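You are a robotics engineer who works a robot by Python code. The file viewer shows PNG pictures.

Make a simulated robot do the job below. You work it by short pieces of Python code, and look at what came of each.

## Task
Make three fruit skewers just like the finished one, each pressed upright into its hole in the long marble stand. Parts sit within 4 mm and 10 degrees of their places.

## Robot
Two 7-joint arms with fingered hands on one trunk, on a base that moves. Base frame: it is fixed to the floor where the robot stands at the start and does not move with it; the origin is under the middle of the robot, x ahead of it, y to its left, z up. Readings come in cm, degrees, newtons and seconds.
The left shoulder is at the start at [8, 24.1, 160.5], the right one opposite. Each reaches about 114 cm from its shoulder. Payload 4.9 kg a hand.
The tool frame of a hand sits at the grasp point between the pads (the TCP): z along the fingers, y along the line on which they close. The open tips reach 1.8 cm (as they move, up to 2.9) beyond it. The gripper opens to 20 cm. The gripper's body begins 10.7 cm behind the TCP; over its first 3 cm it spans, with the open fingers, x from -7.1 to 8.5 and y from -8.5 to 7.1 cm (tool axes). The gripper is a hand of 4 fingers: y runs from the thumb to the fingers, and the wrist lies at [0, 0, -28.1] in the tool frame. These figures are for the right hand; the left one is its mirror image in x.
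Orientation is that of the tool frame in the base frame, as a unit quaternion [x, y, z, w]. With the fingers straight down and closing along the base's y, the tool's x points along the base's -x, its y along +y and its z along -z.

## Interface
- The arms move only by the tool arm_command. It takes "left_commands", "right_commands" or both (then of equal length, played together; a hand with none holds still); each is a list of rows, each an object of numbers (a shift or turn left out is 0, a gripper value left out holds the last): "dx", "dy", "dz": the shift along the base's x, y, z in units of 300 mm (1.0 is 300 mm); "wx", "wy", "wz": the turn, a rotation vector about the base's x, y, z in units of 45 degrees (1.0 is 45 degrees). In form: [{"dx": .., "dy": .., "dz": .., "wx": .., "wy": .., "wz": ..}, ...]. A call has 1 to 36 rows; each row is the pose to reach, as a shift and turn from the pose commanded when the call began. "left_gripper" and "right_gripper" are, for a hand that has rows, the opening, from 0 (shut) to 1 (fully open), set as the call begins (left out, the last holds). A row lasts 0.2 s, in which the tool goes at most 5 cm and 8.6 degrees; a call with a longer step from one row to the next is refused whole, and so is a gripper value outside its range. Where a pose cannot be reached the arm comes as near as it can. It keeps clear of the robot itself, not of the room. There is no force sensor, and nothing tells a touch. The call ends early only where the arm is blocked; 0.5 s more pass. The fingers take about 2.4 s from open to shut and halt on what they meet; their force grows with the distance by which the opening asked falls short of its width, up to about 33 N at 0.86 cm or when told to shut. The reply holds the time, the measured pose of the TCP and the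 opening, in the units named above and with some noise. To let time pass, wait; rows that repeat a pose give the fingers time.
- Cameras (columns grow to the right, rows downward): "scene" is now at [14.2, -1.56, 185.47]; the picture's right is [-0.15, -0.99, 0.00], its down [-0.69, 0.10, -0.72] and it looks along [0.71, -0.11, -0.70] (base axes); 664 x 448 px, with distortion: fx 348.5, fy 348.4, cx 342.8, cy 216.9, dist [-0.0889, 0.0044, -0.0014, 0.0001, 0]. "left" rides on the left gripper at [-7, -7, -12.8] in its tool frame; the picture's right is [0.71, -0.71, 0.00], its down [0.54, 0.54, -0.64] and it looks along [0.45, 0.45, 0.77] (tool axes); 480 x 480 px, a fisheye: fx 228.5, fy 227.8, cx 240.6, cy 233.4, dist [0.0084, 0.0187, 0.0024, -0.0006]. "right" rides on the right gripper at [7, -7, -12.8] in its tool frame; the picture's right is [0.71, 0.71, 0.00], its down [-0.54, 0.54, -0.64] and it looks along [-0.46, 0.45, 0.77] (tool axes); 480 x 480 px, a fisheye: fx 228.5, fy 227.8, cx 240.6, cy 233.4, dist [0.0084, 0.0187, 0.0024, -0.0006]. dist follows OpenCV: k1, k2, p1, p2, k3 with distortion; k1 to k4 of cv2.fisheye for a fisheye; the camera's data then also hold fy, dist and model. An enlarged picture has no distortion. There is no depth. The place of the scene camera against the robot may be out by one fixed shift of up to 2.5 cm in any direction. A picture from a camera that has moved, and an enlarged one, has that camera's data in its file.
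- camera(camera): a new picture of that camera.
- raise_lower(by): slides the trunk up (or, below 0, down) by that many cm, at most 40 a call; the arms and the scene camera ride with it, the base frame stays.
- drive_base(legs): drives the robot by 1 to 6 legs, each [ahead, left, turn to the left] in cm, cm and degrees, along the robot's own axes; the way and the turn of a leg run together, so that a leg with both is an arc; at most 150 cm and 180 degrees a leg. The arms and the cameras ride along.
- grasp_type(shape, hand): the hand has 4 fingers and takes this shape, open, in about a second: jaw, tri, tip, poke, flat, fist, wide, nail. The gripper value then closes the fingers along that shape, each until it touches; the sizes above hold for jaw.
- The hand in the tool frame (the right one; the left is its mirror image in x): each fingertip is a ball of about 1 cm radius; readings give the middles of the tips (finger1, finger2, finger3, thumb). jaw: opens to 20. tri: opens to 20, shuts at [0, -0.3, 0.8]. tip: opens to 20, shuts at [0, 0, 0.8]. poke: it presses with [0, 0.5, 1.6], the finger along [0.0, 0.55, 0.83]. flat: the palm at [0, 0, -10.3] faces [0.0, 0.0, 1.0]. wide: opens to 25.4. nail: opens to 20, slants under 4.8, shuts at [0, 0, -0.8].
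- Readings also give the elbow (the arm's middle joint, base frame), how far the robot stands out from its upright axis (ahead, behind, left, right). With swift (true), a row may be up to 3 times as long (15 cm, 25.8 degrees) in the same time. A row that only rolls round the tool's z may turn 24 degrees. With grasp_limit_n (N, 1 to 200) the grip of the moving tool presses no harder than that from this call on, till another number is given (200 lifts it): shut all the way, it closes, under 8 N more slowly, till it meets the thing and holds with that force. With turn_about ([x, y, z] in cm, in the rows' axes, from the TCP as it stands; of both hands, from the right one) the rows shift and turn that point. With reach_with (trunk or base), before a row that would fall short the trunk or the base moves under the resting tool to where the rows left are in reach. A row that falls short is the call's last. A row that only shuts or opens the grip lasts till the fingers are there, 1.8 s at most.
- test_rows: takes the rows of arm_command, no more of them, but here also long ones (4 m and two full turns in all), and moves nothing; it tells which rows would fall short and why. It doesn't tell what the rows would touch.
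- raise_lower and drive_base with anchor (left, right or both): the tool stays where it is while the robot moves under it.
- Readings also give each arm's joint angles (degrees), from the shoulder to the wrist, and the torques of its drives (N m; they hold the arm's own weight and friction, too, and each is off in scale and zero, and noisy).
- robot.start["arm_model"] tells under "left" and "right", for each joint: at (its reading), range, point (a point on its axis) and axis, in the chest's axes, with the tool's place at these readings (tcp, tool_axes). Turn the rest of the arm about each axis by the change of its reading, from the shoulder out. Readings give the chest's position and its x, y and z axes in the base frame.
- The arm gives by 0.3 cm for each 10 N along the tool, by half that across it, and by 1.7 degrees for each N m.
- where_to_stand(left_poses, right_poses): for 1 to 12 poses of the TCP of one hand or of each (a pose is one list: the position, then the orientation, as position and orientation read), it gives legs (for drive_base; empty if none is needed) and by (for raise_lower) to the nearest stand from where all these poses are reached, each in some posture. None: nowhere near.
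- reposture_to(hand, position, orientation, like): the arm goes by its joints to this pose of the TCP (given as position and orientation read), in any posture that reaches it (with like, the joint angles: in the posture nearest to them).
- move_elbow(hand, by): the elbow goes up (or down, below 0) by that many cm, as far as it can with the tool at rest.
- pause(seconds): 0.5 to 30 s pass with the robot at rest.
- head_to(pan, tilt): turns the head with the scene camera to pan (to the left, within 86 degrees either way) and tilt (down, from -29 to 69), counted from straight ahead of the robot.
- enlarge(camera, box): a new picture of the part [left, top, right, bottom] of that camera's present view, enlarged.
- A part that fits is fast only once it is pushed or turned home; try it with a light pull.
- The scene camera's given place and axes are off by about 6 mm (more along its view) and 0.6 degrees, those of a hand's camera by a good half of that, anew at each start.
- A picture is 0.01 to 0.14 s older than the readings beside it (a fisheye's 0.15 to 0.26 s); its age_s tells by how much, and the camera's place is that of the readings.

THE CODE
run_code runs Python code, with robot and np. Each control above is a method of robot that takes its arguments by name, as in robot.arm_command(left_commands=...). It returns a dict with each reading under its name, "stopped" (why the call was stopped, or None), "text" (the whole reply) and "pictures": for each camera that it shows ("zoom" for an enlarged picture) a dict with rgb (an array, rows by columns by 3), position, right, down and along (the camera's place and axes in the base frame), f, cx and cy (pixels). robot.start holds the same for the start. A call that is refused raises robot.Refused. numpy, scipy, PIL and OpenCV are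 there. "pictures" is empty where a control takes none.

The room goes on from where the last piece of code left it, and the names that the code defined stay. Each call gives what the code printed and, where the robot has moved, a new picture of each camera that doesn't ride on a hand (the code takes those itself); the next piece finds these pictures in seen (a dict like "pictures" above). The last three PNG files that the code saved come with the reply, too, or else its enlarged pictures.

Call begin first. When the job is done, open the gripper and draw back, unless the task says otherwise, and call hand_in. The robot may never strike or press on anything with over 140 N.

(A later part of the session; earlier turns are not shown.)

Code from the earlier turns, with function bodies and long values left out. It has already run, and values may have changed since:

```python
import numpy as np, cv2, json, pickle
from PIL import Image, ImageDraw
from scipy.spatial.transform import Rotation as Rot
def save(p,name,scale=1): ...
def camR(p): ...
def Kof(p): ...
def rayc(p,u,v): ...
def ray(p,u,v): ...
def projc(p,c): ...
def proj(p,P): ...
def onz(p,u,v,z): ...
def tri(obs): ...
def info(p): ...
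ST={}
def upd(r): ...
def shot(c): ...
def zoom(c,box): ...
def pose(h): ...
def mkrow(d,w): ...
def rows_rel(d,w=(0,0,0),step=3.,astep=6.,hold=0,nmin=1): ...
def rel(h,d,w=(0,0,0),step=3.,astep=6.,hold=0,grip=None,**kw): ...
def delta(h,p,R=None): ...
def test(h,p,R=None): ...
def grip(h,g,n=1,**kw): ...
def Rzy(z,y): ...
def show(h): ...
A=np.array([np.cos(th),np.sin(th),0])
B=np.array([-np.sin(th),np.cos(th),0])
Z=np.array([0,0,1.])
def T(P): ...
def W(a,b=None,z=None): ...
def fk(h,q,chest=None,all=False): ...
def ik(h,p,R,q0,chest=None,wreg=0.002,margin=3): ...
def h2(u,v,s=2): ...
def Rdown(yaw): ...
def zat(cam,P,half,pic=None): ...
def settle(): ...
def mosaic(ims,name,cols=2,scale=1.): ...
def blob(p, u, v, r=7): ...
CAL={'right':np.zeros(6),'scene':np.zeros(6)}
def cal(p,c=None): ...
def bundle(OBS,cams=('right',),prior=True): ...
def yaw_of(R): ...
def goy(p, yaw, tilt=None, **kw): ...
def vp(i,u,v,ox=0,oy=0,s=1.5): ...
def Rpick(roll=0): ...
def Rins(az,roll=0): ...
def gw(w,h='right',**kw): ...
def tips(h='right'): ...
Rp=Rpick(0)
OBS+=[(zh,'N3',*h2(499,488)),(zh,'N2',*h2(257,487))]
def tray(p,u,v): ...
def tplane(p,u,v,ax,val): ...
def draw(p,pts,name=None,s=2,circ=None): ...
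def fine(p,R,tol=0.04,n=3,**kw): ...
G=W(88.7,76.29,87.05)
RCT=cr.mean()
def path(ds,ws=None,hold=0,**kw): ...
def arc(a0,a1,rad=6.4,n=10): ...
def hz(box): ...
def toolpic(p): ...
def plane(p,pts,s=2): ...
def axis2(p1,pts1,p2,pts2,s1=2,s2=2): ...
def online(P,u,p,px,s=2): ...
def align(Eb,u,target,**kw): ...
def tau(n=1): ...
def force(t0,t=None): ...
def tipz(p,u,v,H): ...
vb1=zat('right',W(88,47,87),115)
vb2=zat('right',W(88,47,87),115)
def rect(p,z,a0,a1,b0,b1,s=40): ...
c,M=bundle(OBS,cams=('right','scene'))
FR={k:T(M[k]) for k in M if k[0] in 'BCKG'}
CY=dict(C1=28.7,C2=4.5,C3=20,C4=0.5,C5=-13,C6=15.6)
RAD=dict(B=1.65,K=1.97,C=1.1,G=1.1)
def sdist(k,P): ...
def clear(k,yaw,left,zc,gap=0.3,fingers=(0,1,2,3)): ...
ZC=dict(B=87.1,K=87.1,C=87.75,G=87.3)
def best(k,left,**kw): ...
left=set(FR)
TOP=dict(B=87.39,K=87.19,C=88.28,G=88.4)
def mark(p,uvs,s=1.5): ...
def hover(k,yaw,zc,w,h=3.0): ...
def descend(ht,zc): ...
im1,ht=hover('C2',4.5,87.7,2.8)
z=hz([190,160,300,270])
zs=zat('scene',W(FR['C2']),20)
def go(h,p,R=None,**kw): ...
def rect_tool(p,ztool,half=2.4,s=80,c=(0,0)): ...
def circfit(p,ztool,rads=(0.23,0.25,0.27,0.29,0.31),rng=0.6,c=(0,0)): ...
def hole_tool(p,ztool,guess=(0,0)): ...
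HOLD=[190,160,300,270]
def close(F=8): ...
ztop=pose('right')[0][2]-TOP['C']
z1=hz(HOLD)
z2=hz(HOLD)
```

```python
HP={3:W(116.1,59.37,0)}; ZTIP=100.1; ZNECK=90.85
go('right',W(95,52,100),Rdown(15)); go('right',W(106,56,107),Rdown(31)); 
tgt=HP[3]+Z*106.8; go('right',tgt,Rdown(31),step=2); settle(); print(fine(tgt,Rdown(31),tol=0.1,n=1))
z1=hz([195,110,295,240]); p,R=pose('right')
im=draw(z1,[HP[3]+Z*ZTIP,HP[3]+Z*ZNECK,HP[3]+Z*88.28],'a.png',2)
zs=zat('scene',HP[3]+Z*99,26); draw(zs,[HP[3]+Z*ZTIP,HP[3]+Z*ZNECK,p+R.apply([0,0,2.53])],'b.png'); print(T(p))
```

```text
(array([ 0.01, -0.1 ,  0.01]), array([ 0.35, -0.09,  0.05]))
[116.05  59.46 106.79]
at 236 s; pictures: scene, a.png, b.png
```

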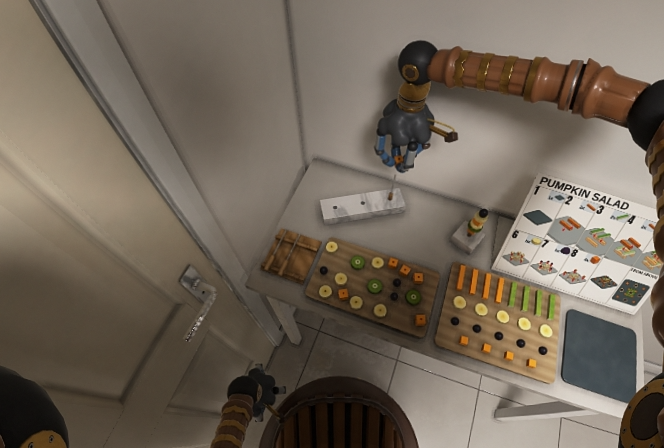

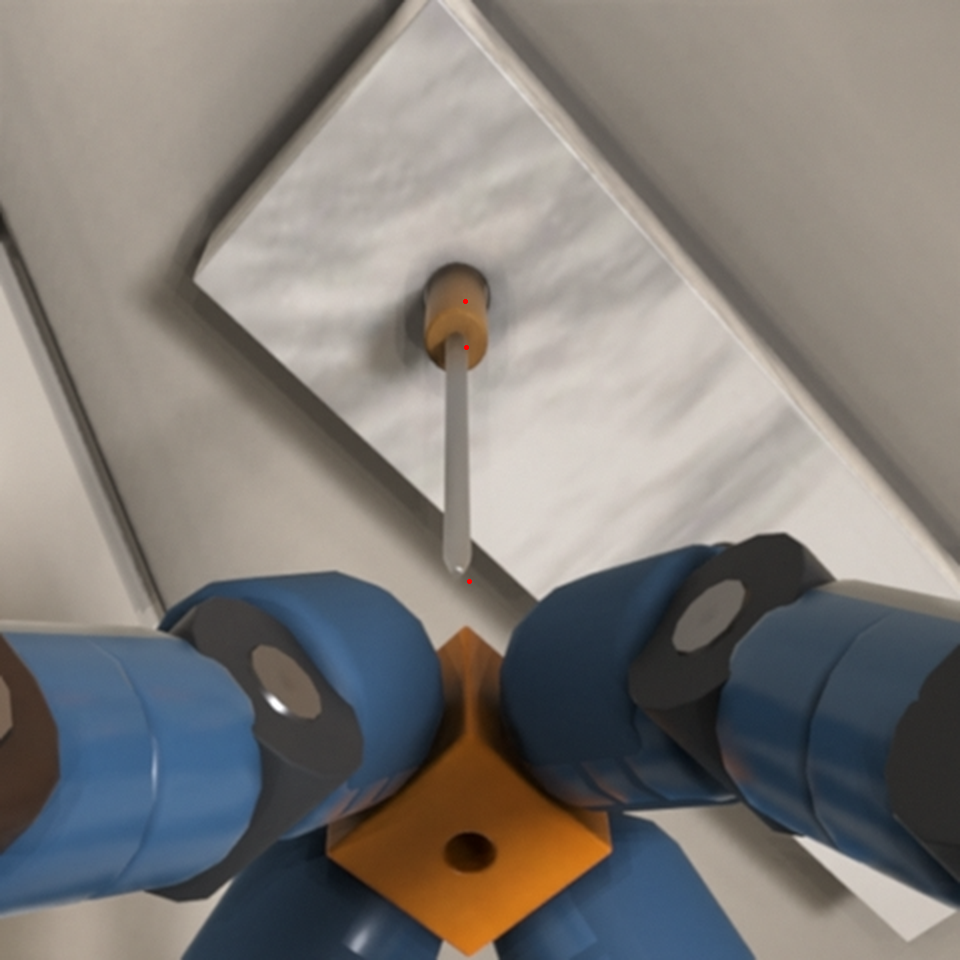

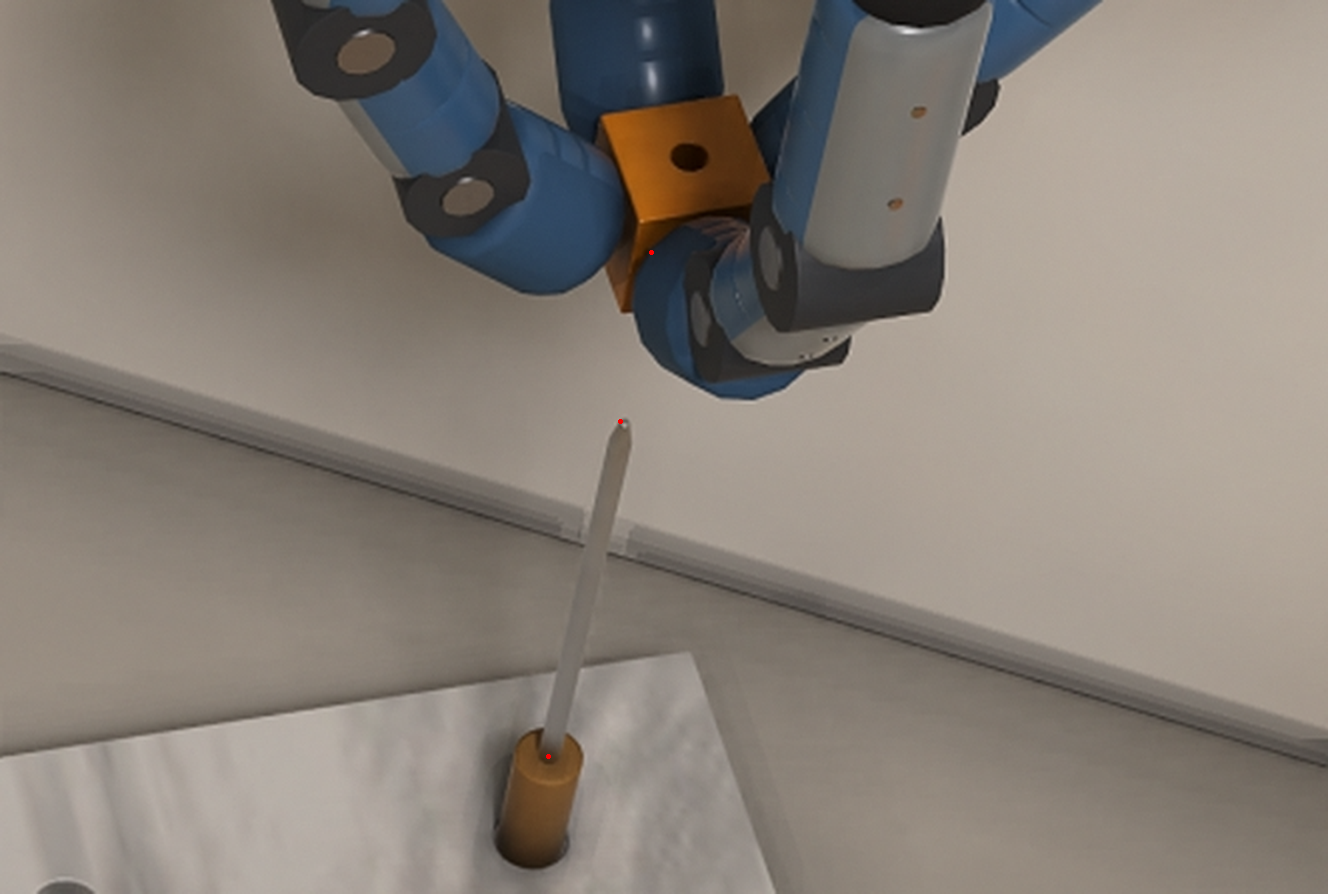

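```python
def worldpic(z):
    p,R=z['tcp']; t=toolpic(z); q=dict(t); q['position']=p+R.apply(t['position'])
    for k in('right','down','along'): q[k]=R.apply(t[k])
    return q
def shifted(zs,P,px):
    q=cal(zs); o,d=ray(q,*px); w=P-o; q['position']=o+(w-d*(w@d)); return q
wp=worldpic(z1); ht,b=hole_tool(z1,ztop); Ph=p+R.apply(ht); print('hole',ht,T(Ph))
sc=shifted(zs,Ph,h2(689,157)); print('scene shift',T(sc['position']-cal(zs)['position']))
print('tip',[T(tri([(wp,*h2(458,571)),(sc,*h2(625,423))])[0]),tri([(wp,*h2(458,571)),(sc,*h2(625,423))])[1]],'on z',T(onz(wp,*h2(458,571),ZTIP)))
print('neck',[T(tri([(wp,*h2(457,342)),(sc,*h2(549,757))])[0])],'on z',T(onz(wp,*h2(457,342),ZNECK)),'hole',T(onz(wp,*h2(457,295),88.28)))
print('with given cam pose',T(onz(cal(z1),*h2(458,571),ZTIP)),T(onz(cal(z1),*h2(457,342),ZNECK)),T(cal(z1)['position']-wp['position']))
```

```text
hole [-0.03 -0.02  0.33] [116.09  59.46 106.46]
scene shift [-0.06  0.25 -0.03]
tip [array([116.23,  59.55,  99.82]), array([0.03, 0.03])] on z [116.18  59.38 100.1 ]
neck [array([116.23,  59.59,  90.53])] on z [116.19  59.44  90.85] hole [116.17  59.4   88.28]
with given cam pose [116.22  59.17 100.1 ] [116.25  59.23  90.85] [ 0.02 -0.22  0.  ]
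at 236 s; pictures: none, as the robot has not moved
```

```python
PCT=np.array([7.,-7.,-12.85])
def cpose(z):
    R=Rot.from_matrix(camR(z))*RCT.inv(); return np.array(z['position'])-R.apply(PCT),R
print(T(tri([(wp,*h2(457,295)),(sc,*h2(532,845))])[0]))
print(T(cpose(z1)[0]),T(p))
rel('right',W(0.14,0.08,0)); settle(); z=hz([195,110,295,240]); print(T(cpose(z)[0]),T(pose('right')[0]))
for i in range(4):
    rel('right',-Z*0.95,step=0.5); settle(); z=hz([195,110,295,240]); print(T(cpose(z)[0]),T(pose('right')[0]),np.degrees((cpose(z)[1]*Rdown(31).inv()).as_rotvec()))
z1=z; p,R=cpose(z1); Ph=p+R.apply(ht)
draw(z1,[Ph,np.r_[Ph[:2],90.6]],'a.png',2)
zs=zat('scene',HP[3]+Z*97,26); draw(zs,[Ph,np.r_[Ph[:2],90.6],np.r_[Ph[:2],99.85]],'b.png');
```

```text
[116.22  59.56  87.88]
[116.09  59.25 106.8 ] [116.05  59.46 106.79]
[116.11  59.57 106.78] [116.21  59.52 106.83]
[116.17  59.51 105.88] [116.1   59.58 105.86] [-0.22 -0.07  0.02]
[116.12  59.48 104.91] [116.08  59.41 104.94] [-0.29 -0.03 -0.1 ]
[115.97  59.36 104.14] [115.99  59.6  104.17] [-0.24 -0.02 -0.05]
[116.05  59.54 102.95] [116.11  59.64 103.05] [-0.21 -0.02 -0.09]
at 242 s; pictures: scene, a.png, b.png
```

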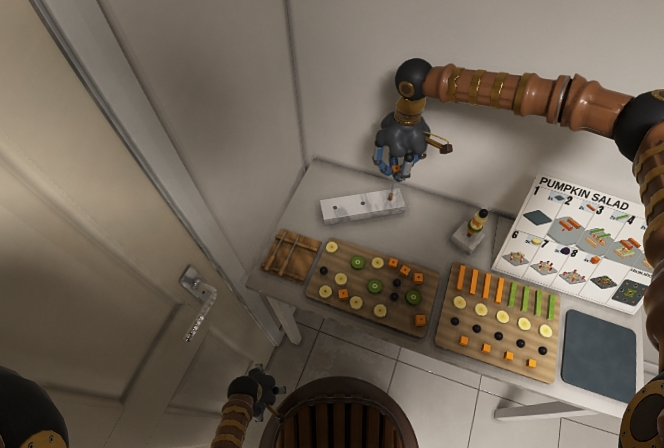

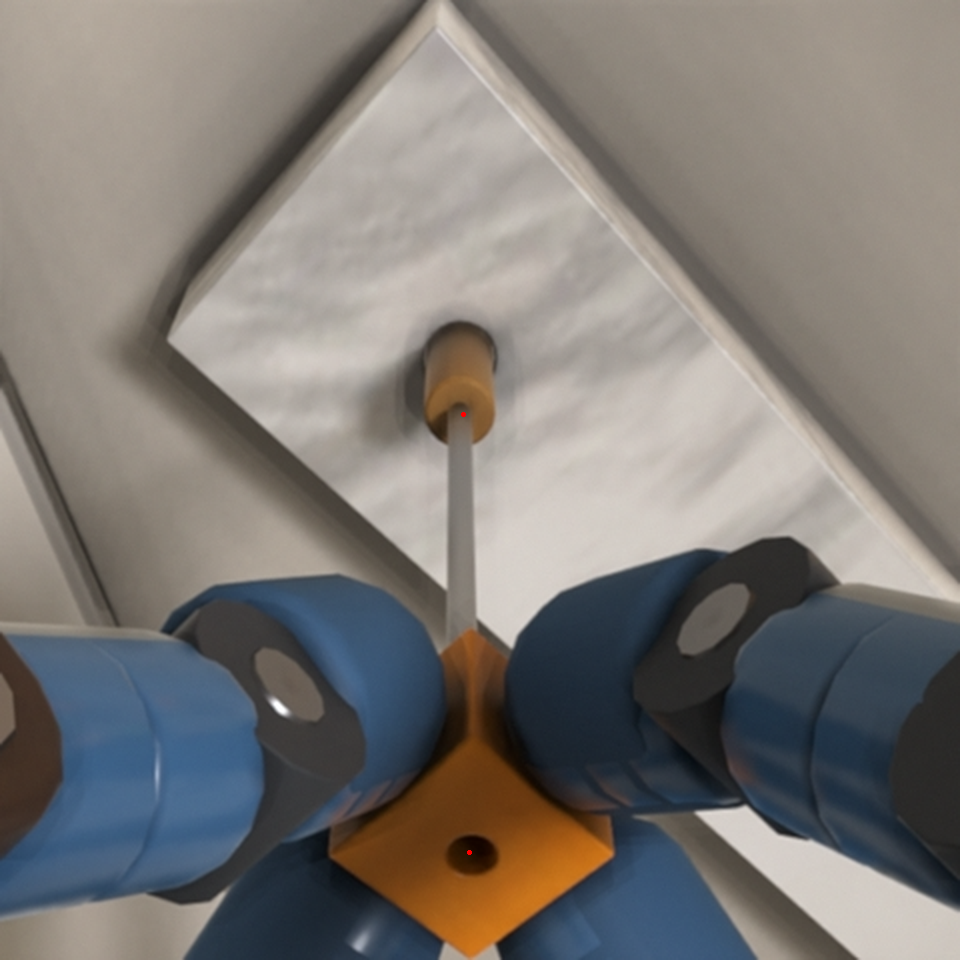

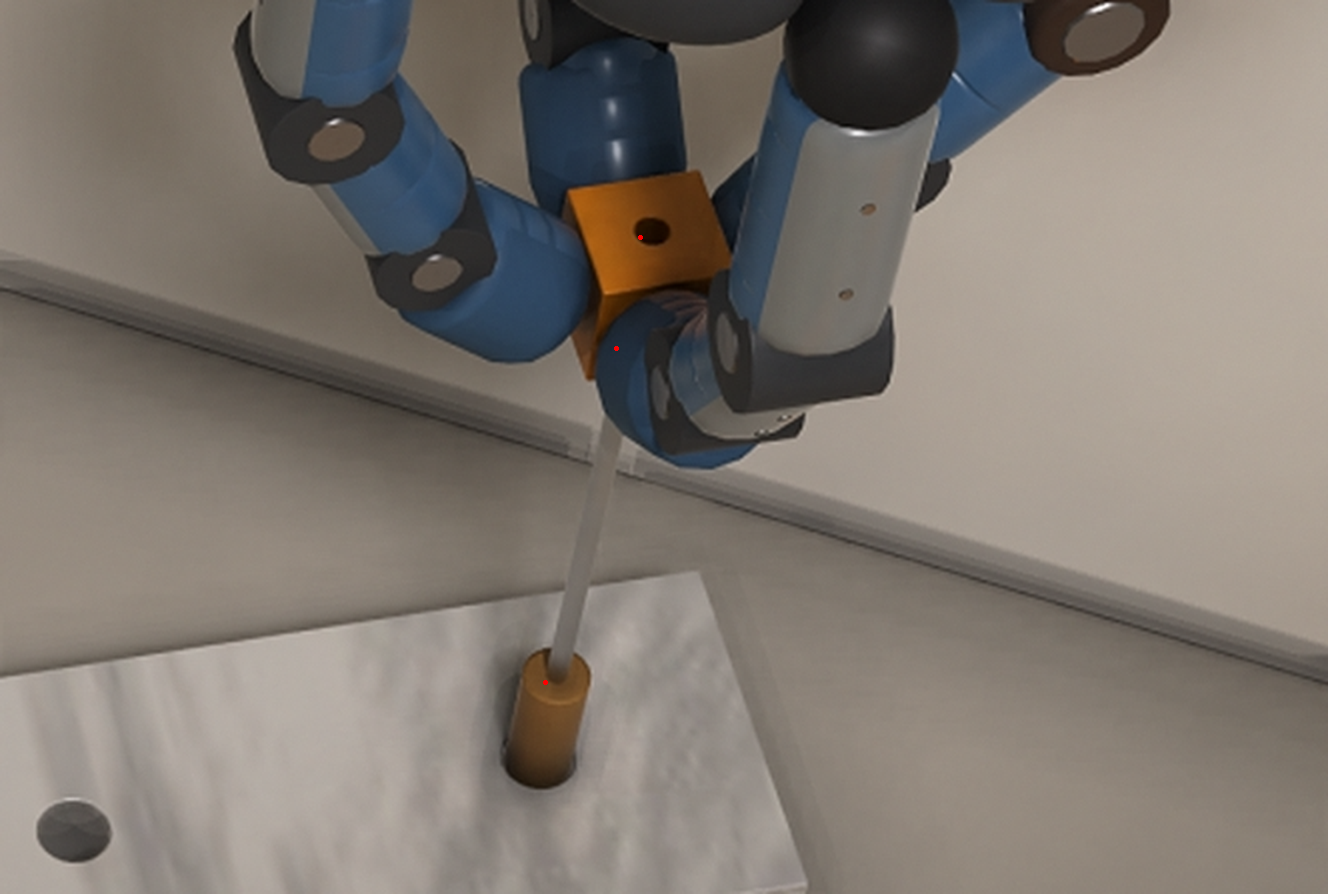

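```python
cr=camR(z1)[:,0].copy(); cr[2]=0
rel('right',-cr*0.09); settle(); t0=tau(2); ims=[]
for i,dz in enumerate((0.6,0.5,0.6,1.4)):
    rel('right',-Z*dz,step=0.2); settle(); F=force(t0); ims.append(hz([195,130,295,260])); print(T(pose('right')[0]),'F',F,hole_tool(ims[-1],ztop)[0])
    if F[2]>6: break
mosaic(ims,'a.png',2,1.3)
```

```text
[116.13  59.67 102.4 ] F [ 0.13  0.21 -0.24] [-0.04  0.03  0.33]
[116.16  59.63 101.98] F [0.12 0.07 0.24] [-0.04  0.03  0.33]
[116.12  59.51 101.23] F [ 0.09  0.01 -0.14] [-0.03  0.05  0.33]
[116.11  59.75 100.05] F [ 0.41 -0.24  0.69] [-0.04  0.03  0.33]
at 250 s; pictures: scene, a.png
```

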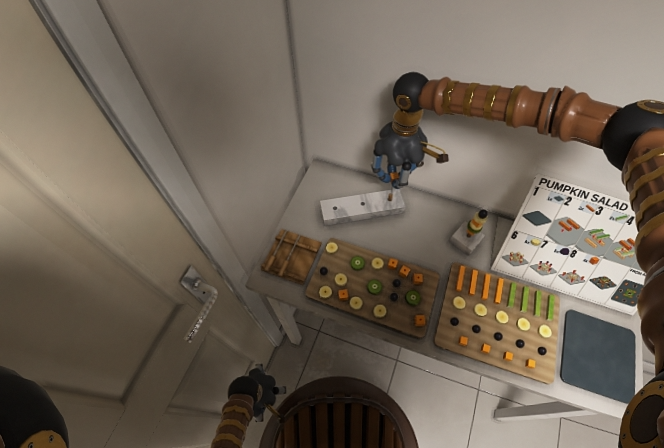

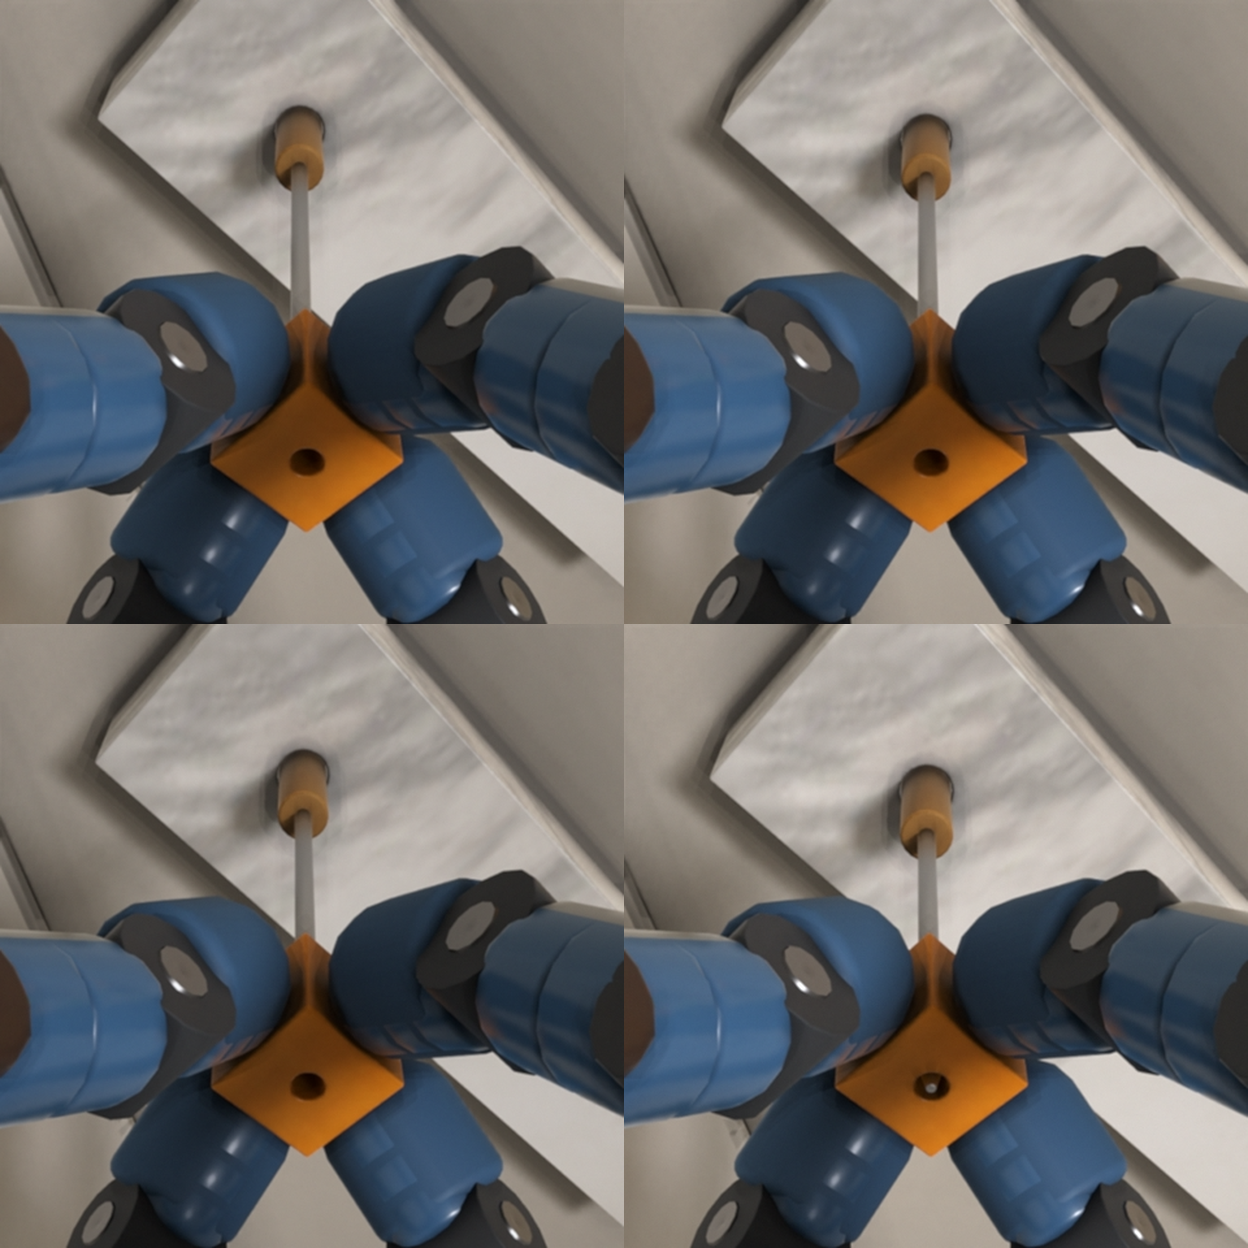

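```python
ims=[]
for dz in (2,2,1.8):
    rel('right',-Z*dz,step=0.5); settle(); F=force(t0); print(T(pose('right')[0]),'F',F); t0b=tau()
    if F[2]>7: break
t0=tau(2); ims.append(hz([195,130,295,340]))
for i in range(8):
    rel('right',-Z*0.25,step=0.125); settle(); F=force(t0); z=hz([195,130,295,260]); print(T(pose('right')[0]),'F',F,ST['right_fingertips'][0])
    ims.append(z)
    if F[2]>7: break
mosaic([ims[0],ims[1],ims[-2],ims[-1]],'a.png',2,1.3)
```

```text
[116.07  59.6   97.91] F [ 0.49 -0.85  0.74]
[116.21  59.51  95.98] F [0.08 0.11 0.62]
[116.14  59.57  94.15] F [ 1.16 -0.68  0.59]
[116.2   59.58  93.82] F [-0.52  0.57 -0.61] [1.76, -0.01, 0.83]
[116.28  59.62  93.82] F [-0.82  0.79 -0.04] [1.76, -0.01, 0.83]
[116.    59.55  93.41] F [-0.88  0.45 -0.11] [1.76, -0.01, 0.83]
[115.97  59.6   93.12] F [-0.77  0.81 -0.39] [1.76, -0.01, 0.83]
[116.04  59.58  93.15] F [0.03 0.35 3.37] [1.76, -0.01, 0.83]
[116.08  59.45  93.05] F [-0.61  0.36  8.53] [1.76, -0.01, 0.83]
at 263 s; pictures: scene, a.png
```

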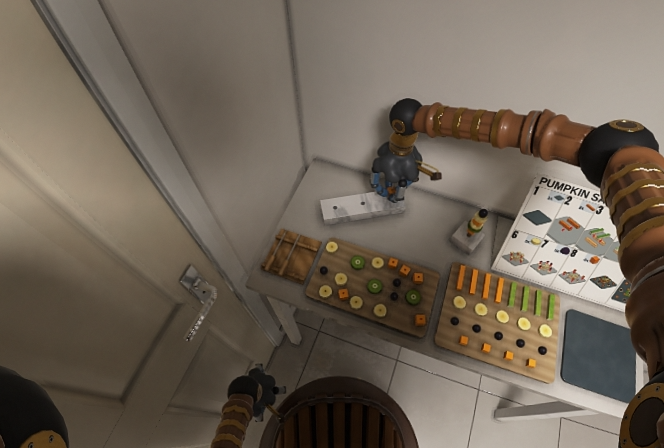

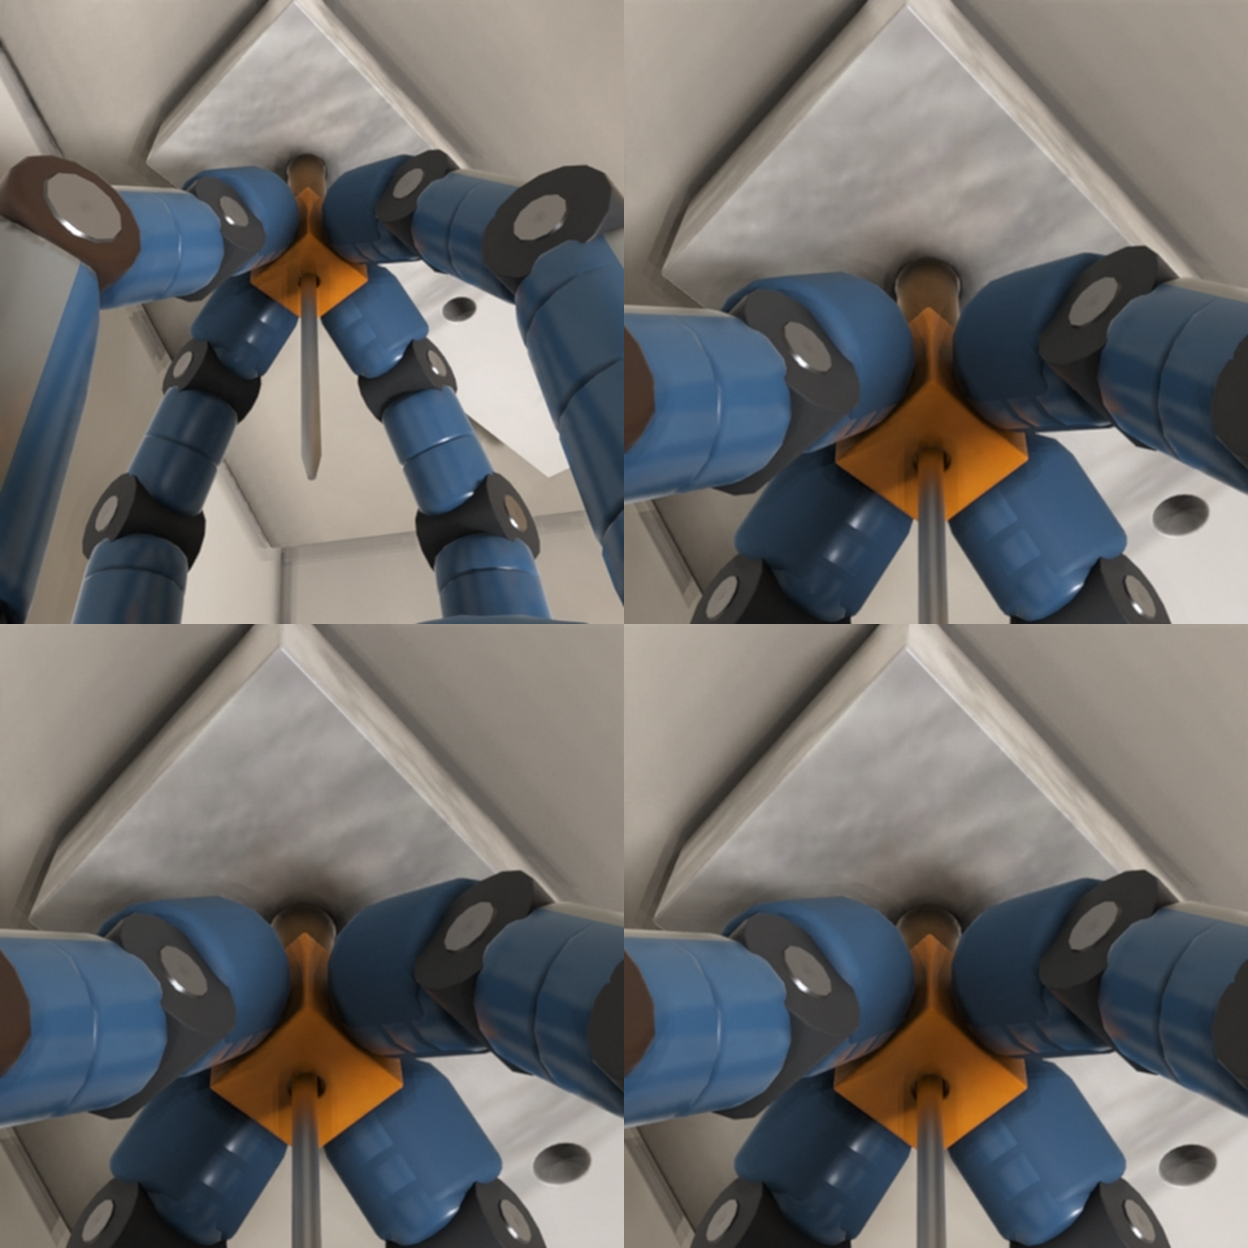

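```python
for i in range(4):
    rel('right',Z*0.2,step=0.1); settle(); F=force(t0); print(T(pose('right')[0]),'F',F)
    if F[2]<-3: break
n=i+1
rel('right',-Z*0.2*n,step=0.1); settle(); print(T(pose('right')[0]),'F',force(t0))
```

```text
[116.2   59.62  93.09] F [-1.83 -0.91  4.58]
[116.2   59.64  93.1 ] F [-1.39 -0.55  3.29]
[116.23  59.57  93.15] F [-1.31 -0.57  0.13]
[116.18  59.56  93.33] F [-0.93  0.63  0.18]
[116.19  59.63  93.09] F [-0.56  0.43  8.97]
at 270 s; pictures: scene
```

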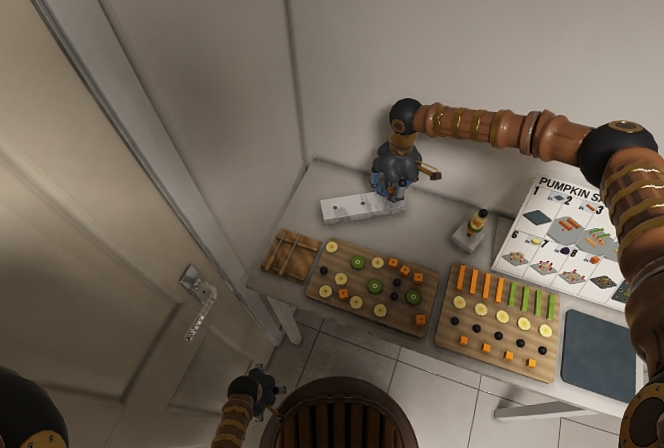

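```python
rel('right',-Z*0.35,step=0.12); settle(); print(T(pose('right')[0]),'F',force(t0)); z=hz([195,130,295,260]); print(hole_tool(z,ztop)[0])
rel('right',Z*0.85,step=0.2); settle(); print(T(pose('right')[0]),'F',force(t0))
for i in range(3):
    rel('right',Z*0.2,step=0.1); settle(); F=force(t0); print(T(pose('right')[0]),'F',F)
    if F[2]<-3: break
rel('right',-Z*(0.2*(i+1)+0.15),step=0.15); settle(); print(T(pose('right')[0]),'F',force(t0))
gw(3.4); rel('right',Z*11,step=2); gw(12)
MOD=W(112.05,34.5,0)
def sideview(P,az,dist=9,zt=103):
    # camera looks along azimuth az (deg from A) at P
    d=A*np.cos(np.radians(az))+B*np.sin(np.radians(az)); tgt=np.r_[(P-d*dist)[:2],zt]
    goy(tgt,az-45); settle(); return zat('right',np.r_[P[:2],93.5],55)
v3=sideview(HP[3],15,9,104); vm=sideview(MOD,-25,9,104)
go('right',W(95,45,104),Rdown(-20),astep=8)
mosaic([v3,vm],'a.png',2,1.6)
```

```text
[116.14  59.67  92.93] F [-1.    0.39 12.92]
[-0.08  0.08  0.33]
[116.17  59.47  93.15] F [-1.34  0.24  0.61]
[116.06  59.53  93.34] F [-0.89  0.74  0.02]
[116.24  59.66  93.42] F [-0.96  0.88  0.05]
[116.16  59.7   93.77] F [-0.97  0.64 -0.02]
[116.21  59.54  92.96] F [-1.46 -0.51  2.54]
at 291 s; pictures: scene, a.png
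```

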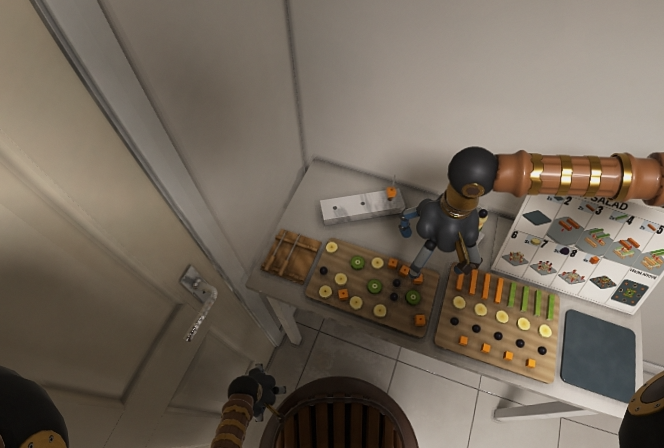

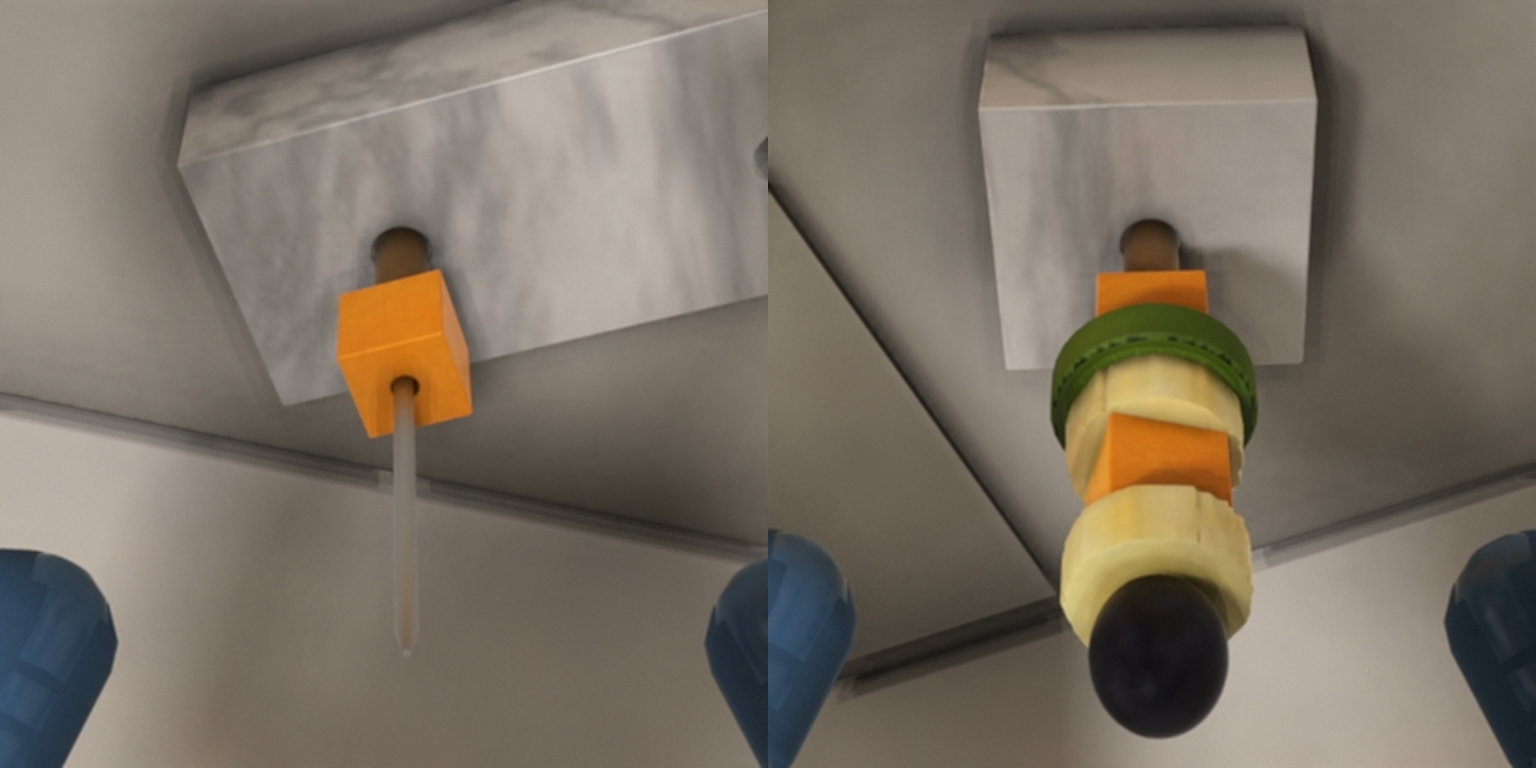

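```python
def skewer_down(b,roll=0):
    global G,Rp
    G=W(88.7,b,87.05); Rp=Rpick(roll); zt=Rp.as_matrix()[:,2]
    goy(W(92,62,104),60,grip=2.3/20); goy(W(90,74,100),135)
    go('right',G-0.8*zt+Z*6,Rp,step=2); go('right',G-0.8*zt+Z*2.4,Rp,step=1.5); settle(); print(fine(G-0.8*zt+Z*2.4,Rp,tol=0.12,n=1),ST['right_width'])
    z=hz([190,110,300,260]); show('right'); return z
z=skewer_down(80.43); p,R=z['tcp']
wp=worldpic(z); save(mark(z,[(proj(wp,M['N2']),'red'),(proj(wp,M['T2']),'red'),(proj(wp,G),'cyan')],2),'a.png')
```

```text
(array([ 0.  , -0.07,  0.03]), array([-0.4 ,  0.17,  0.35])) 2.28
right p [112.6   41.32  90.18] y [-0.89 -0.4   0.21] z [-0.28  0.12 -0.95] w 2.28 q [5.2, 70.9, -113.2, 74.8, 95.8, -62.2, -136.7] elbow [106.85, 3.64, 136.0]
at 301 s; pictures: scene, a.png
```

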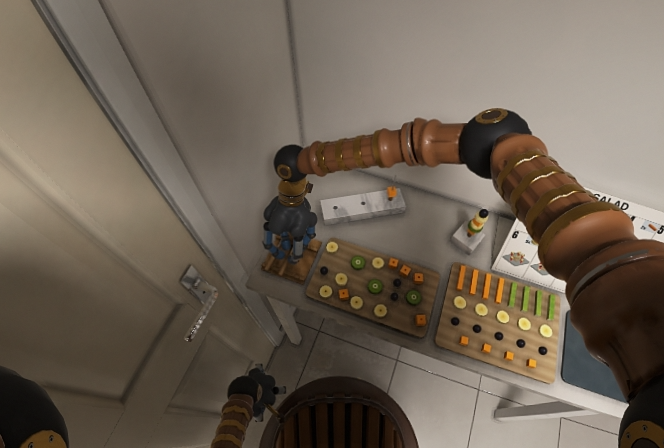

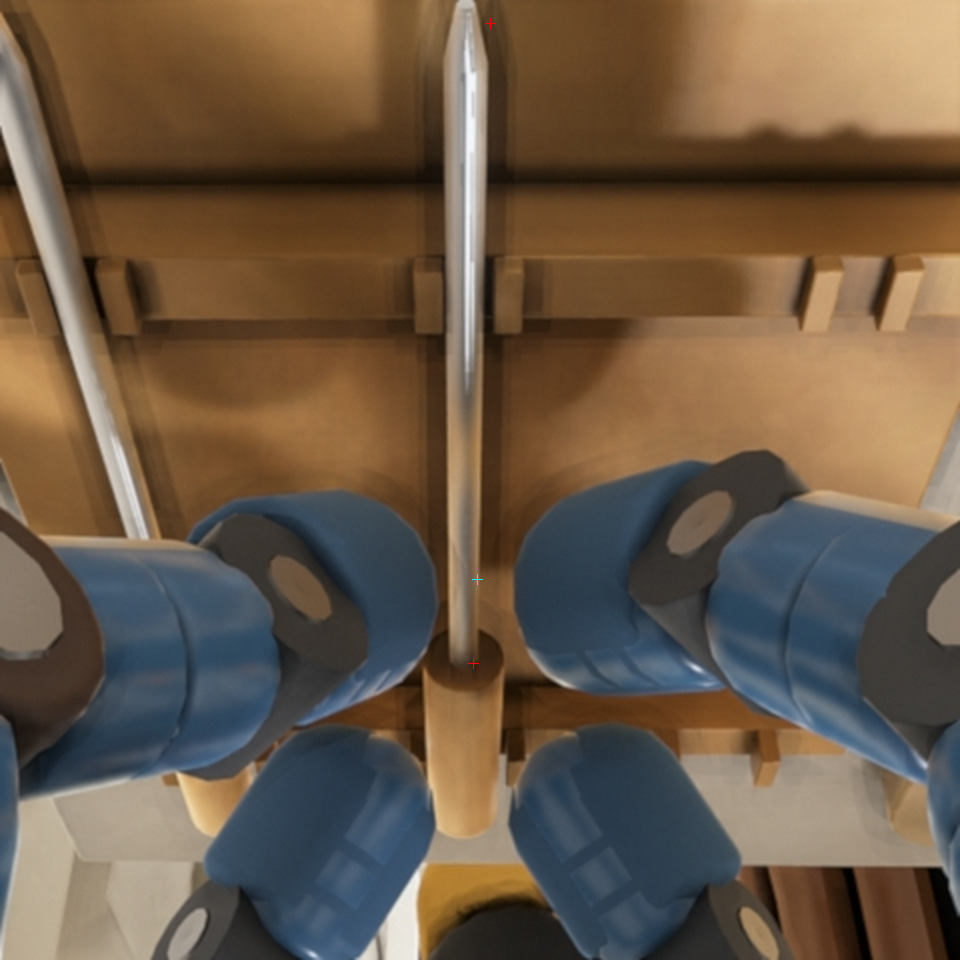

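```python
t0=tau(); rel('right',W(0.03,0.15,0)); rel('right',-Z*2.4,step=0.5); settle(); print(T(tips()),force(t0))
z0=hz([190,140,300,270])
close(15)
rel('right',Z*2.5,step=0.4); settle(); print(ST['right_width'],ST['right_fingertips'])
z1=hz([190,140,300,270]); zs=zat('scene',G+Z*2.5,28); mosaic([z0,z1],'a.png',2,1.4); save(zs,'b.png',1.3)
```

```text
[[90.14 79.03 86.63]
 [87.29 79.06 87.53]
 [87.35 81.98 87.49]
 [90.16 81.91 86.74]] [0.01 0.36 4.42]
closed 0.76 [[1.25, -0.01, 0.68], [0.13, 1.06, 0.73], [-1.06, -0.14, 0.79], [0.08, -1.18, 0.77]]
0.02 [[0.93, 0.0, 0.78], [0.14, 1.01, 0.92], [-1.33, -0.03, 0.9], [0.1, -0.93, 0.89]]
at 308 s; pictures: scene, a.png, b.png
```

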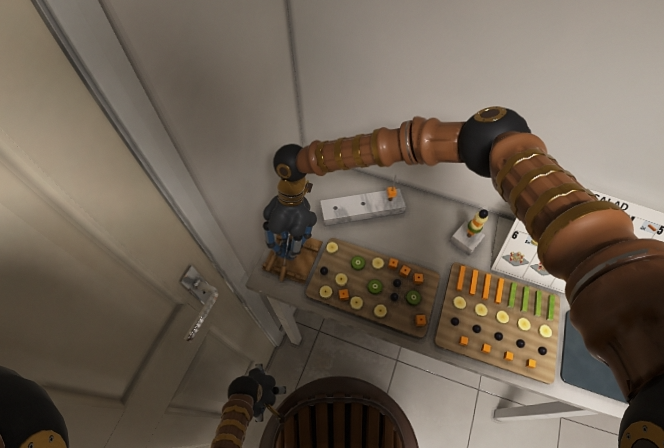

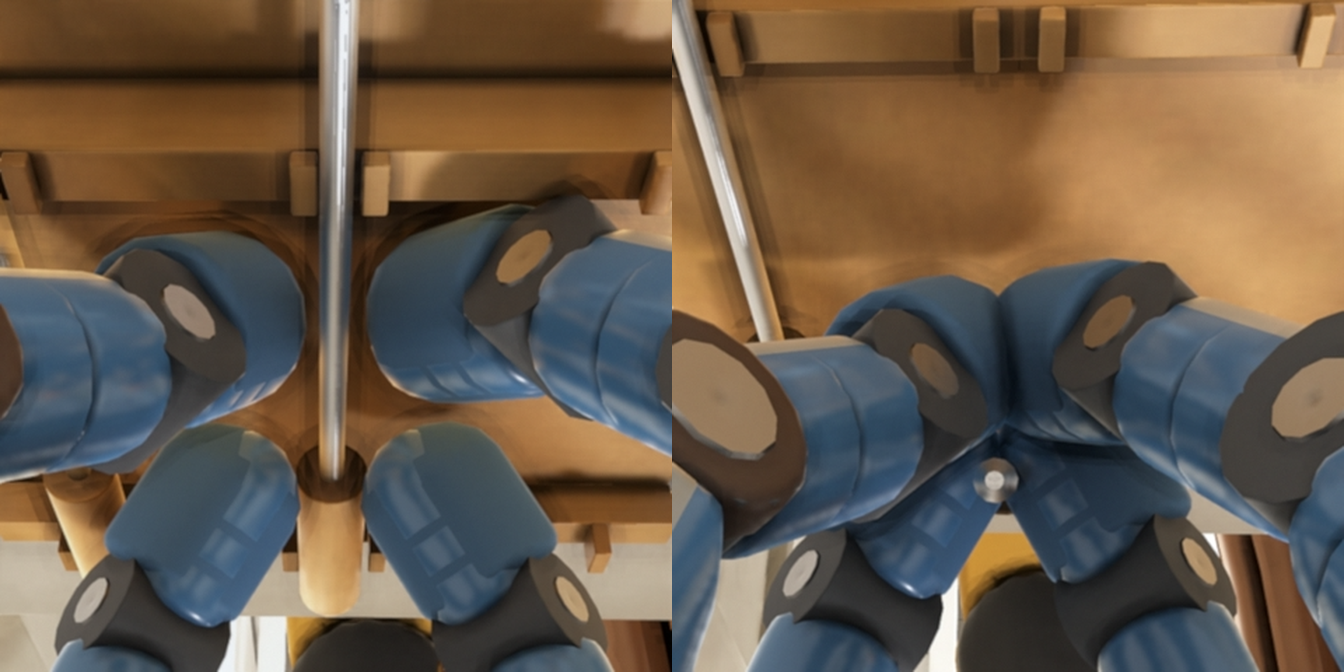

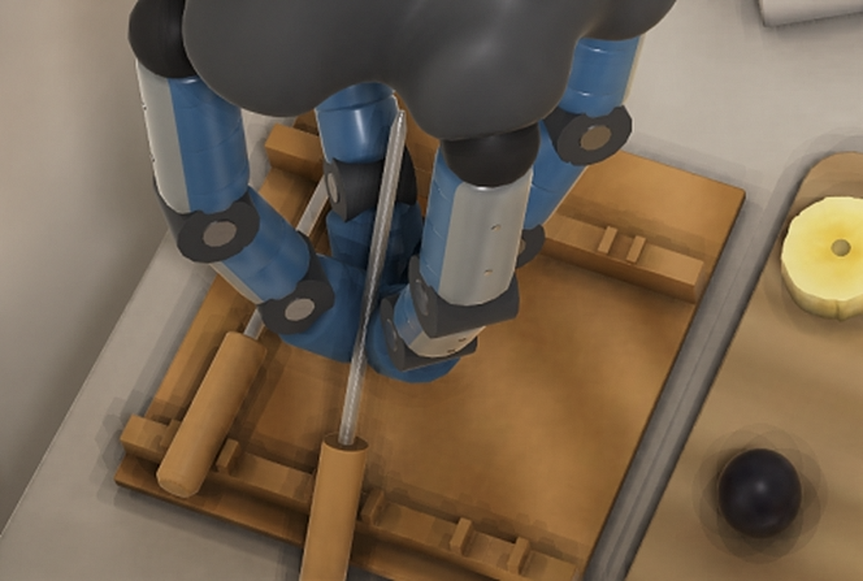

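```python
zs=zat('scene',W(84,80,88),34); save(zs,'b.png',2); z1=hz([160,130,330,300]); save(z1,'a.png',1.6); print(T(tips()))
```

```text
[[89.37 79.95 89.33]
 [88.11 79.8  89.59]
 [87.84 81.57 89.71]
 [89.41 81.19 89.21]]
at 308 s; pictures: b.png, a.png
```

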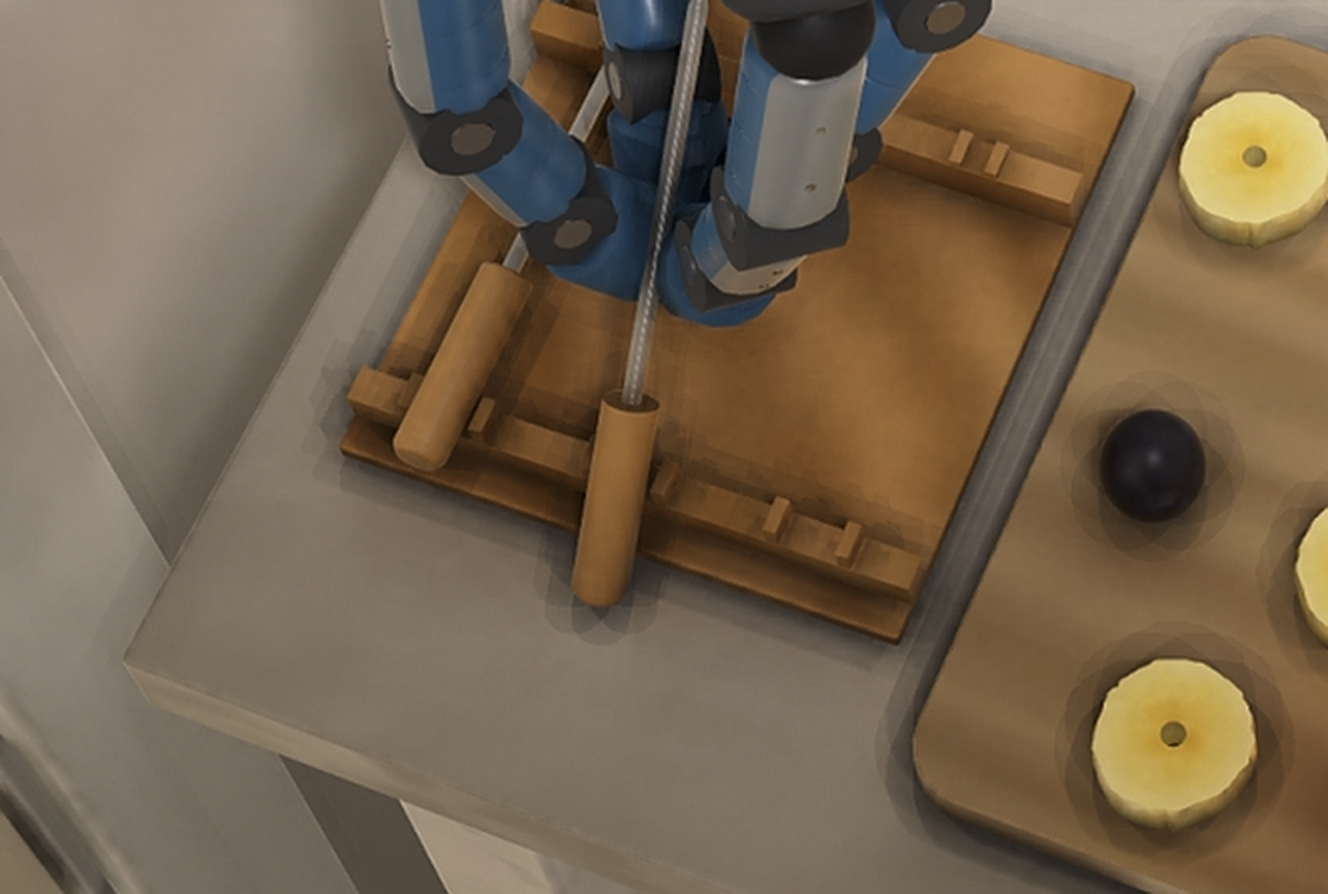

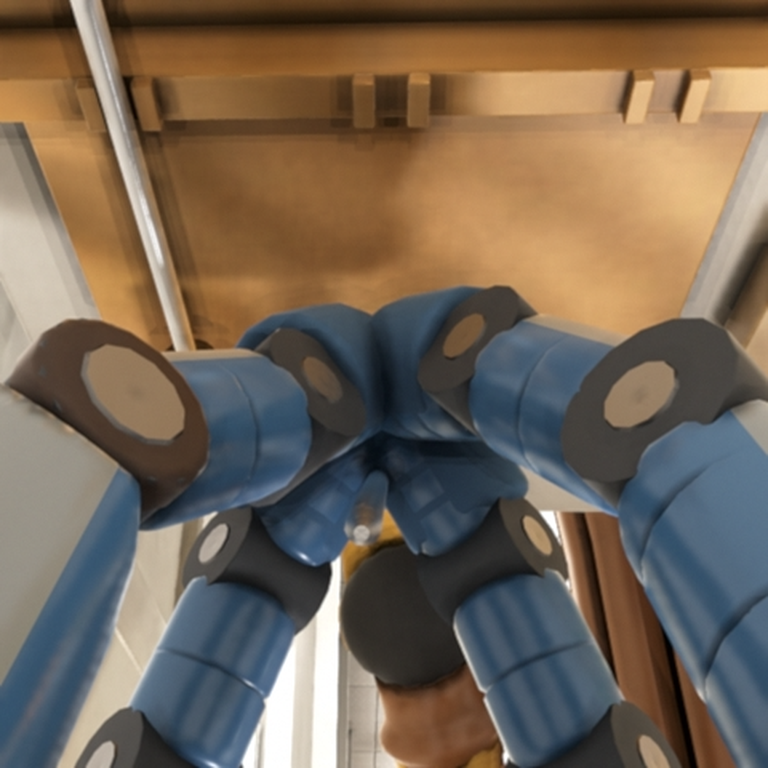

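```python
print('end',T(onz(cal(zs),*h2(600,582),85.5)))
ims=[]
for i in range(2):
    rel('right',W(0.15,0,-1.1),step=0.2); settle(); ims.append(zat('scene',W(85,80,88),34))
print(T(tips())); mosaic(ims,'a.png',2,1.2)
```

```text
end [81.97 80.07 85.5 ]
[[89.54 80.08 87.09]
 [88.19 80.1  87.46]
 [88.18 81.18 87.6 ]
 [89.4  81.15 87.16]]
at 312 s; pictures: scene, a.png
```

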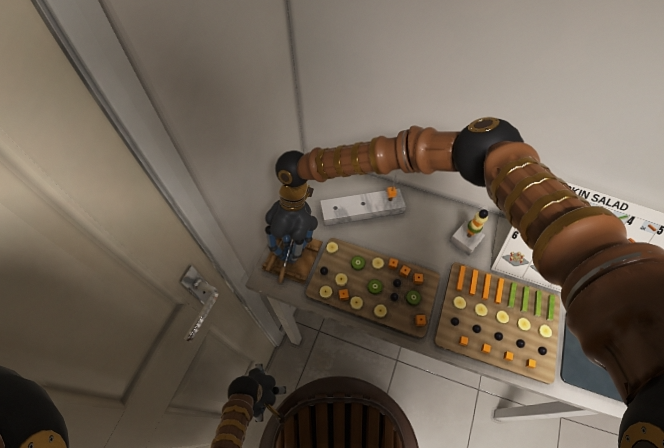

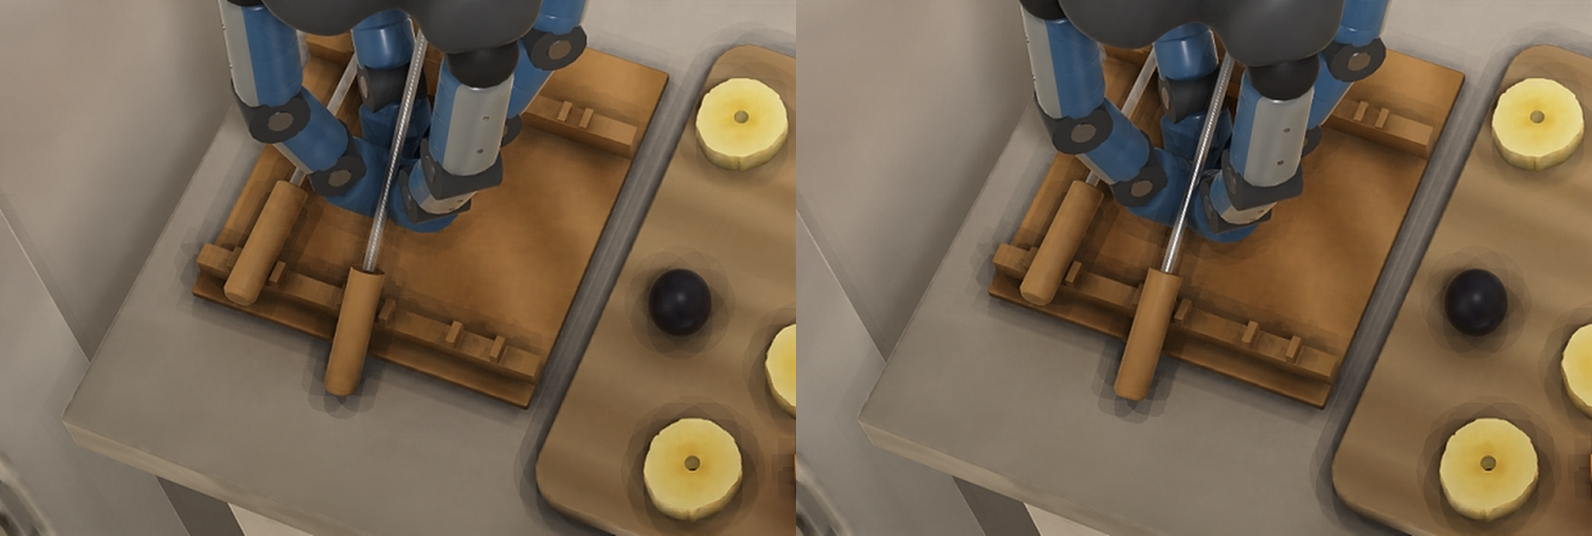

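```python
for w in (0.6,1.1,1.6,2.4): gw(w)
rel('right',Z*3,step=0.6); settle()
z1=hz([180,100,310,270]); save(z1,'a.png',2); zs=zat('scene',W(87,80,88),36); save(zs,'b.png',2)
```

```text
at 318 s; pictures: scene, a.png, b.png
```

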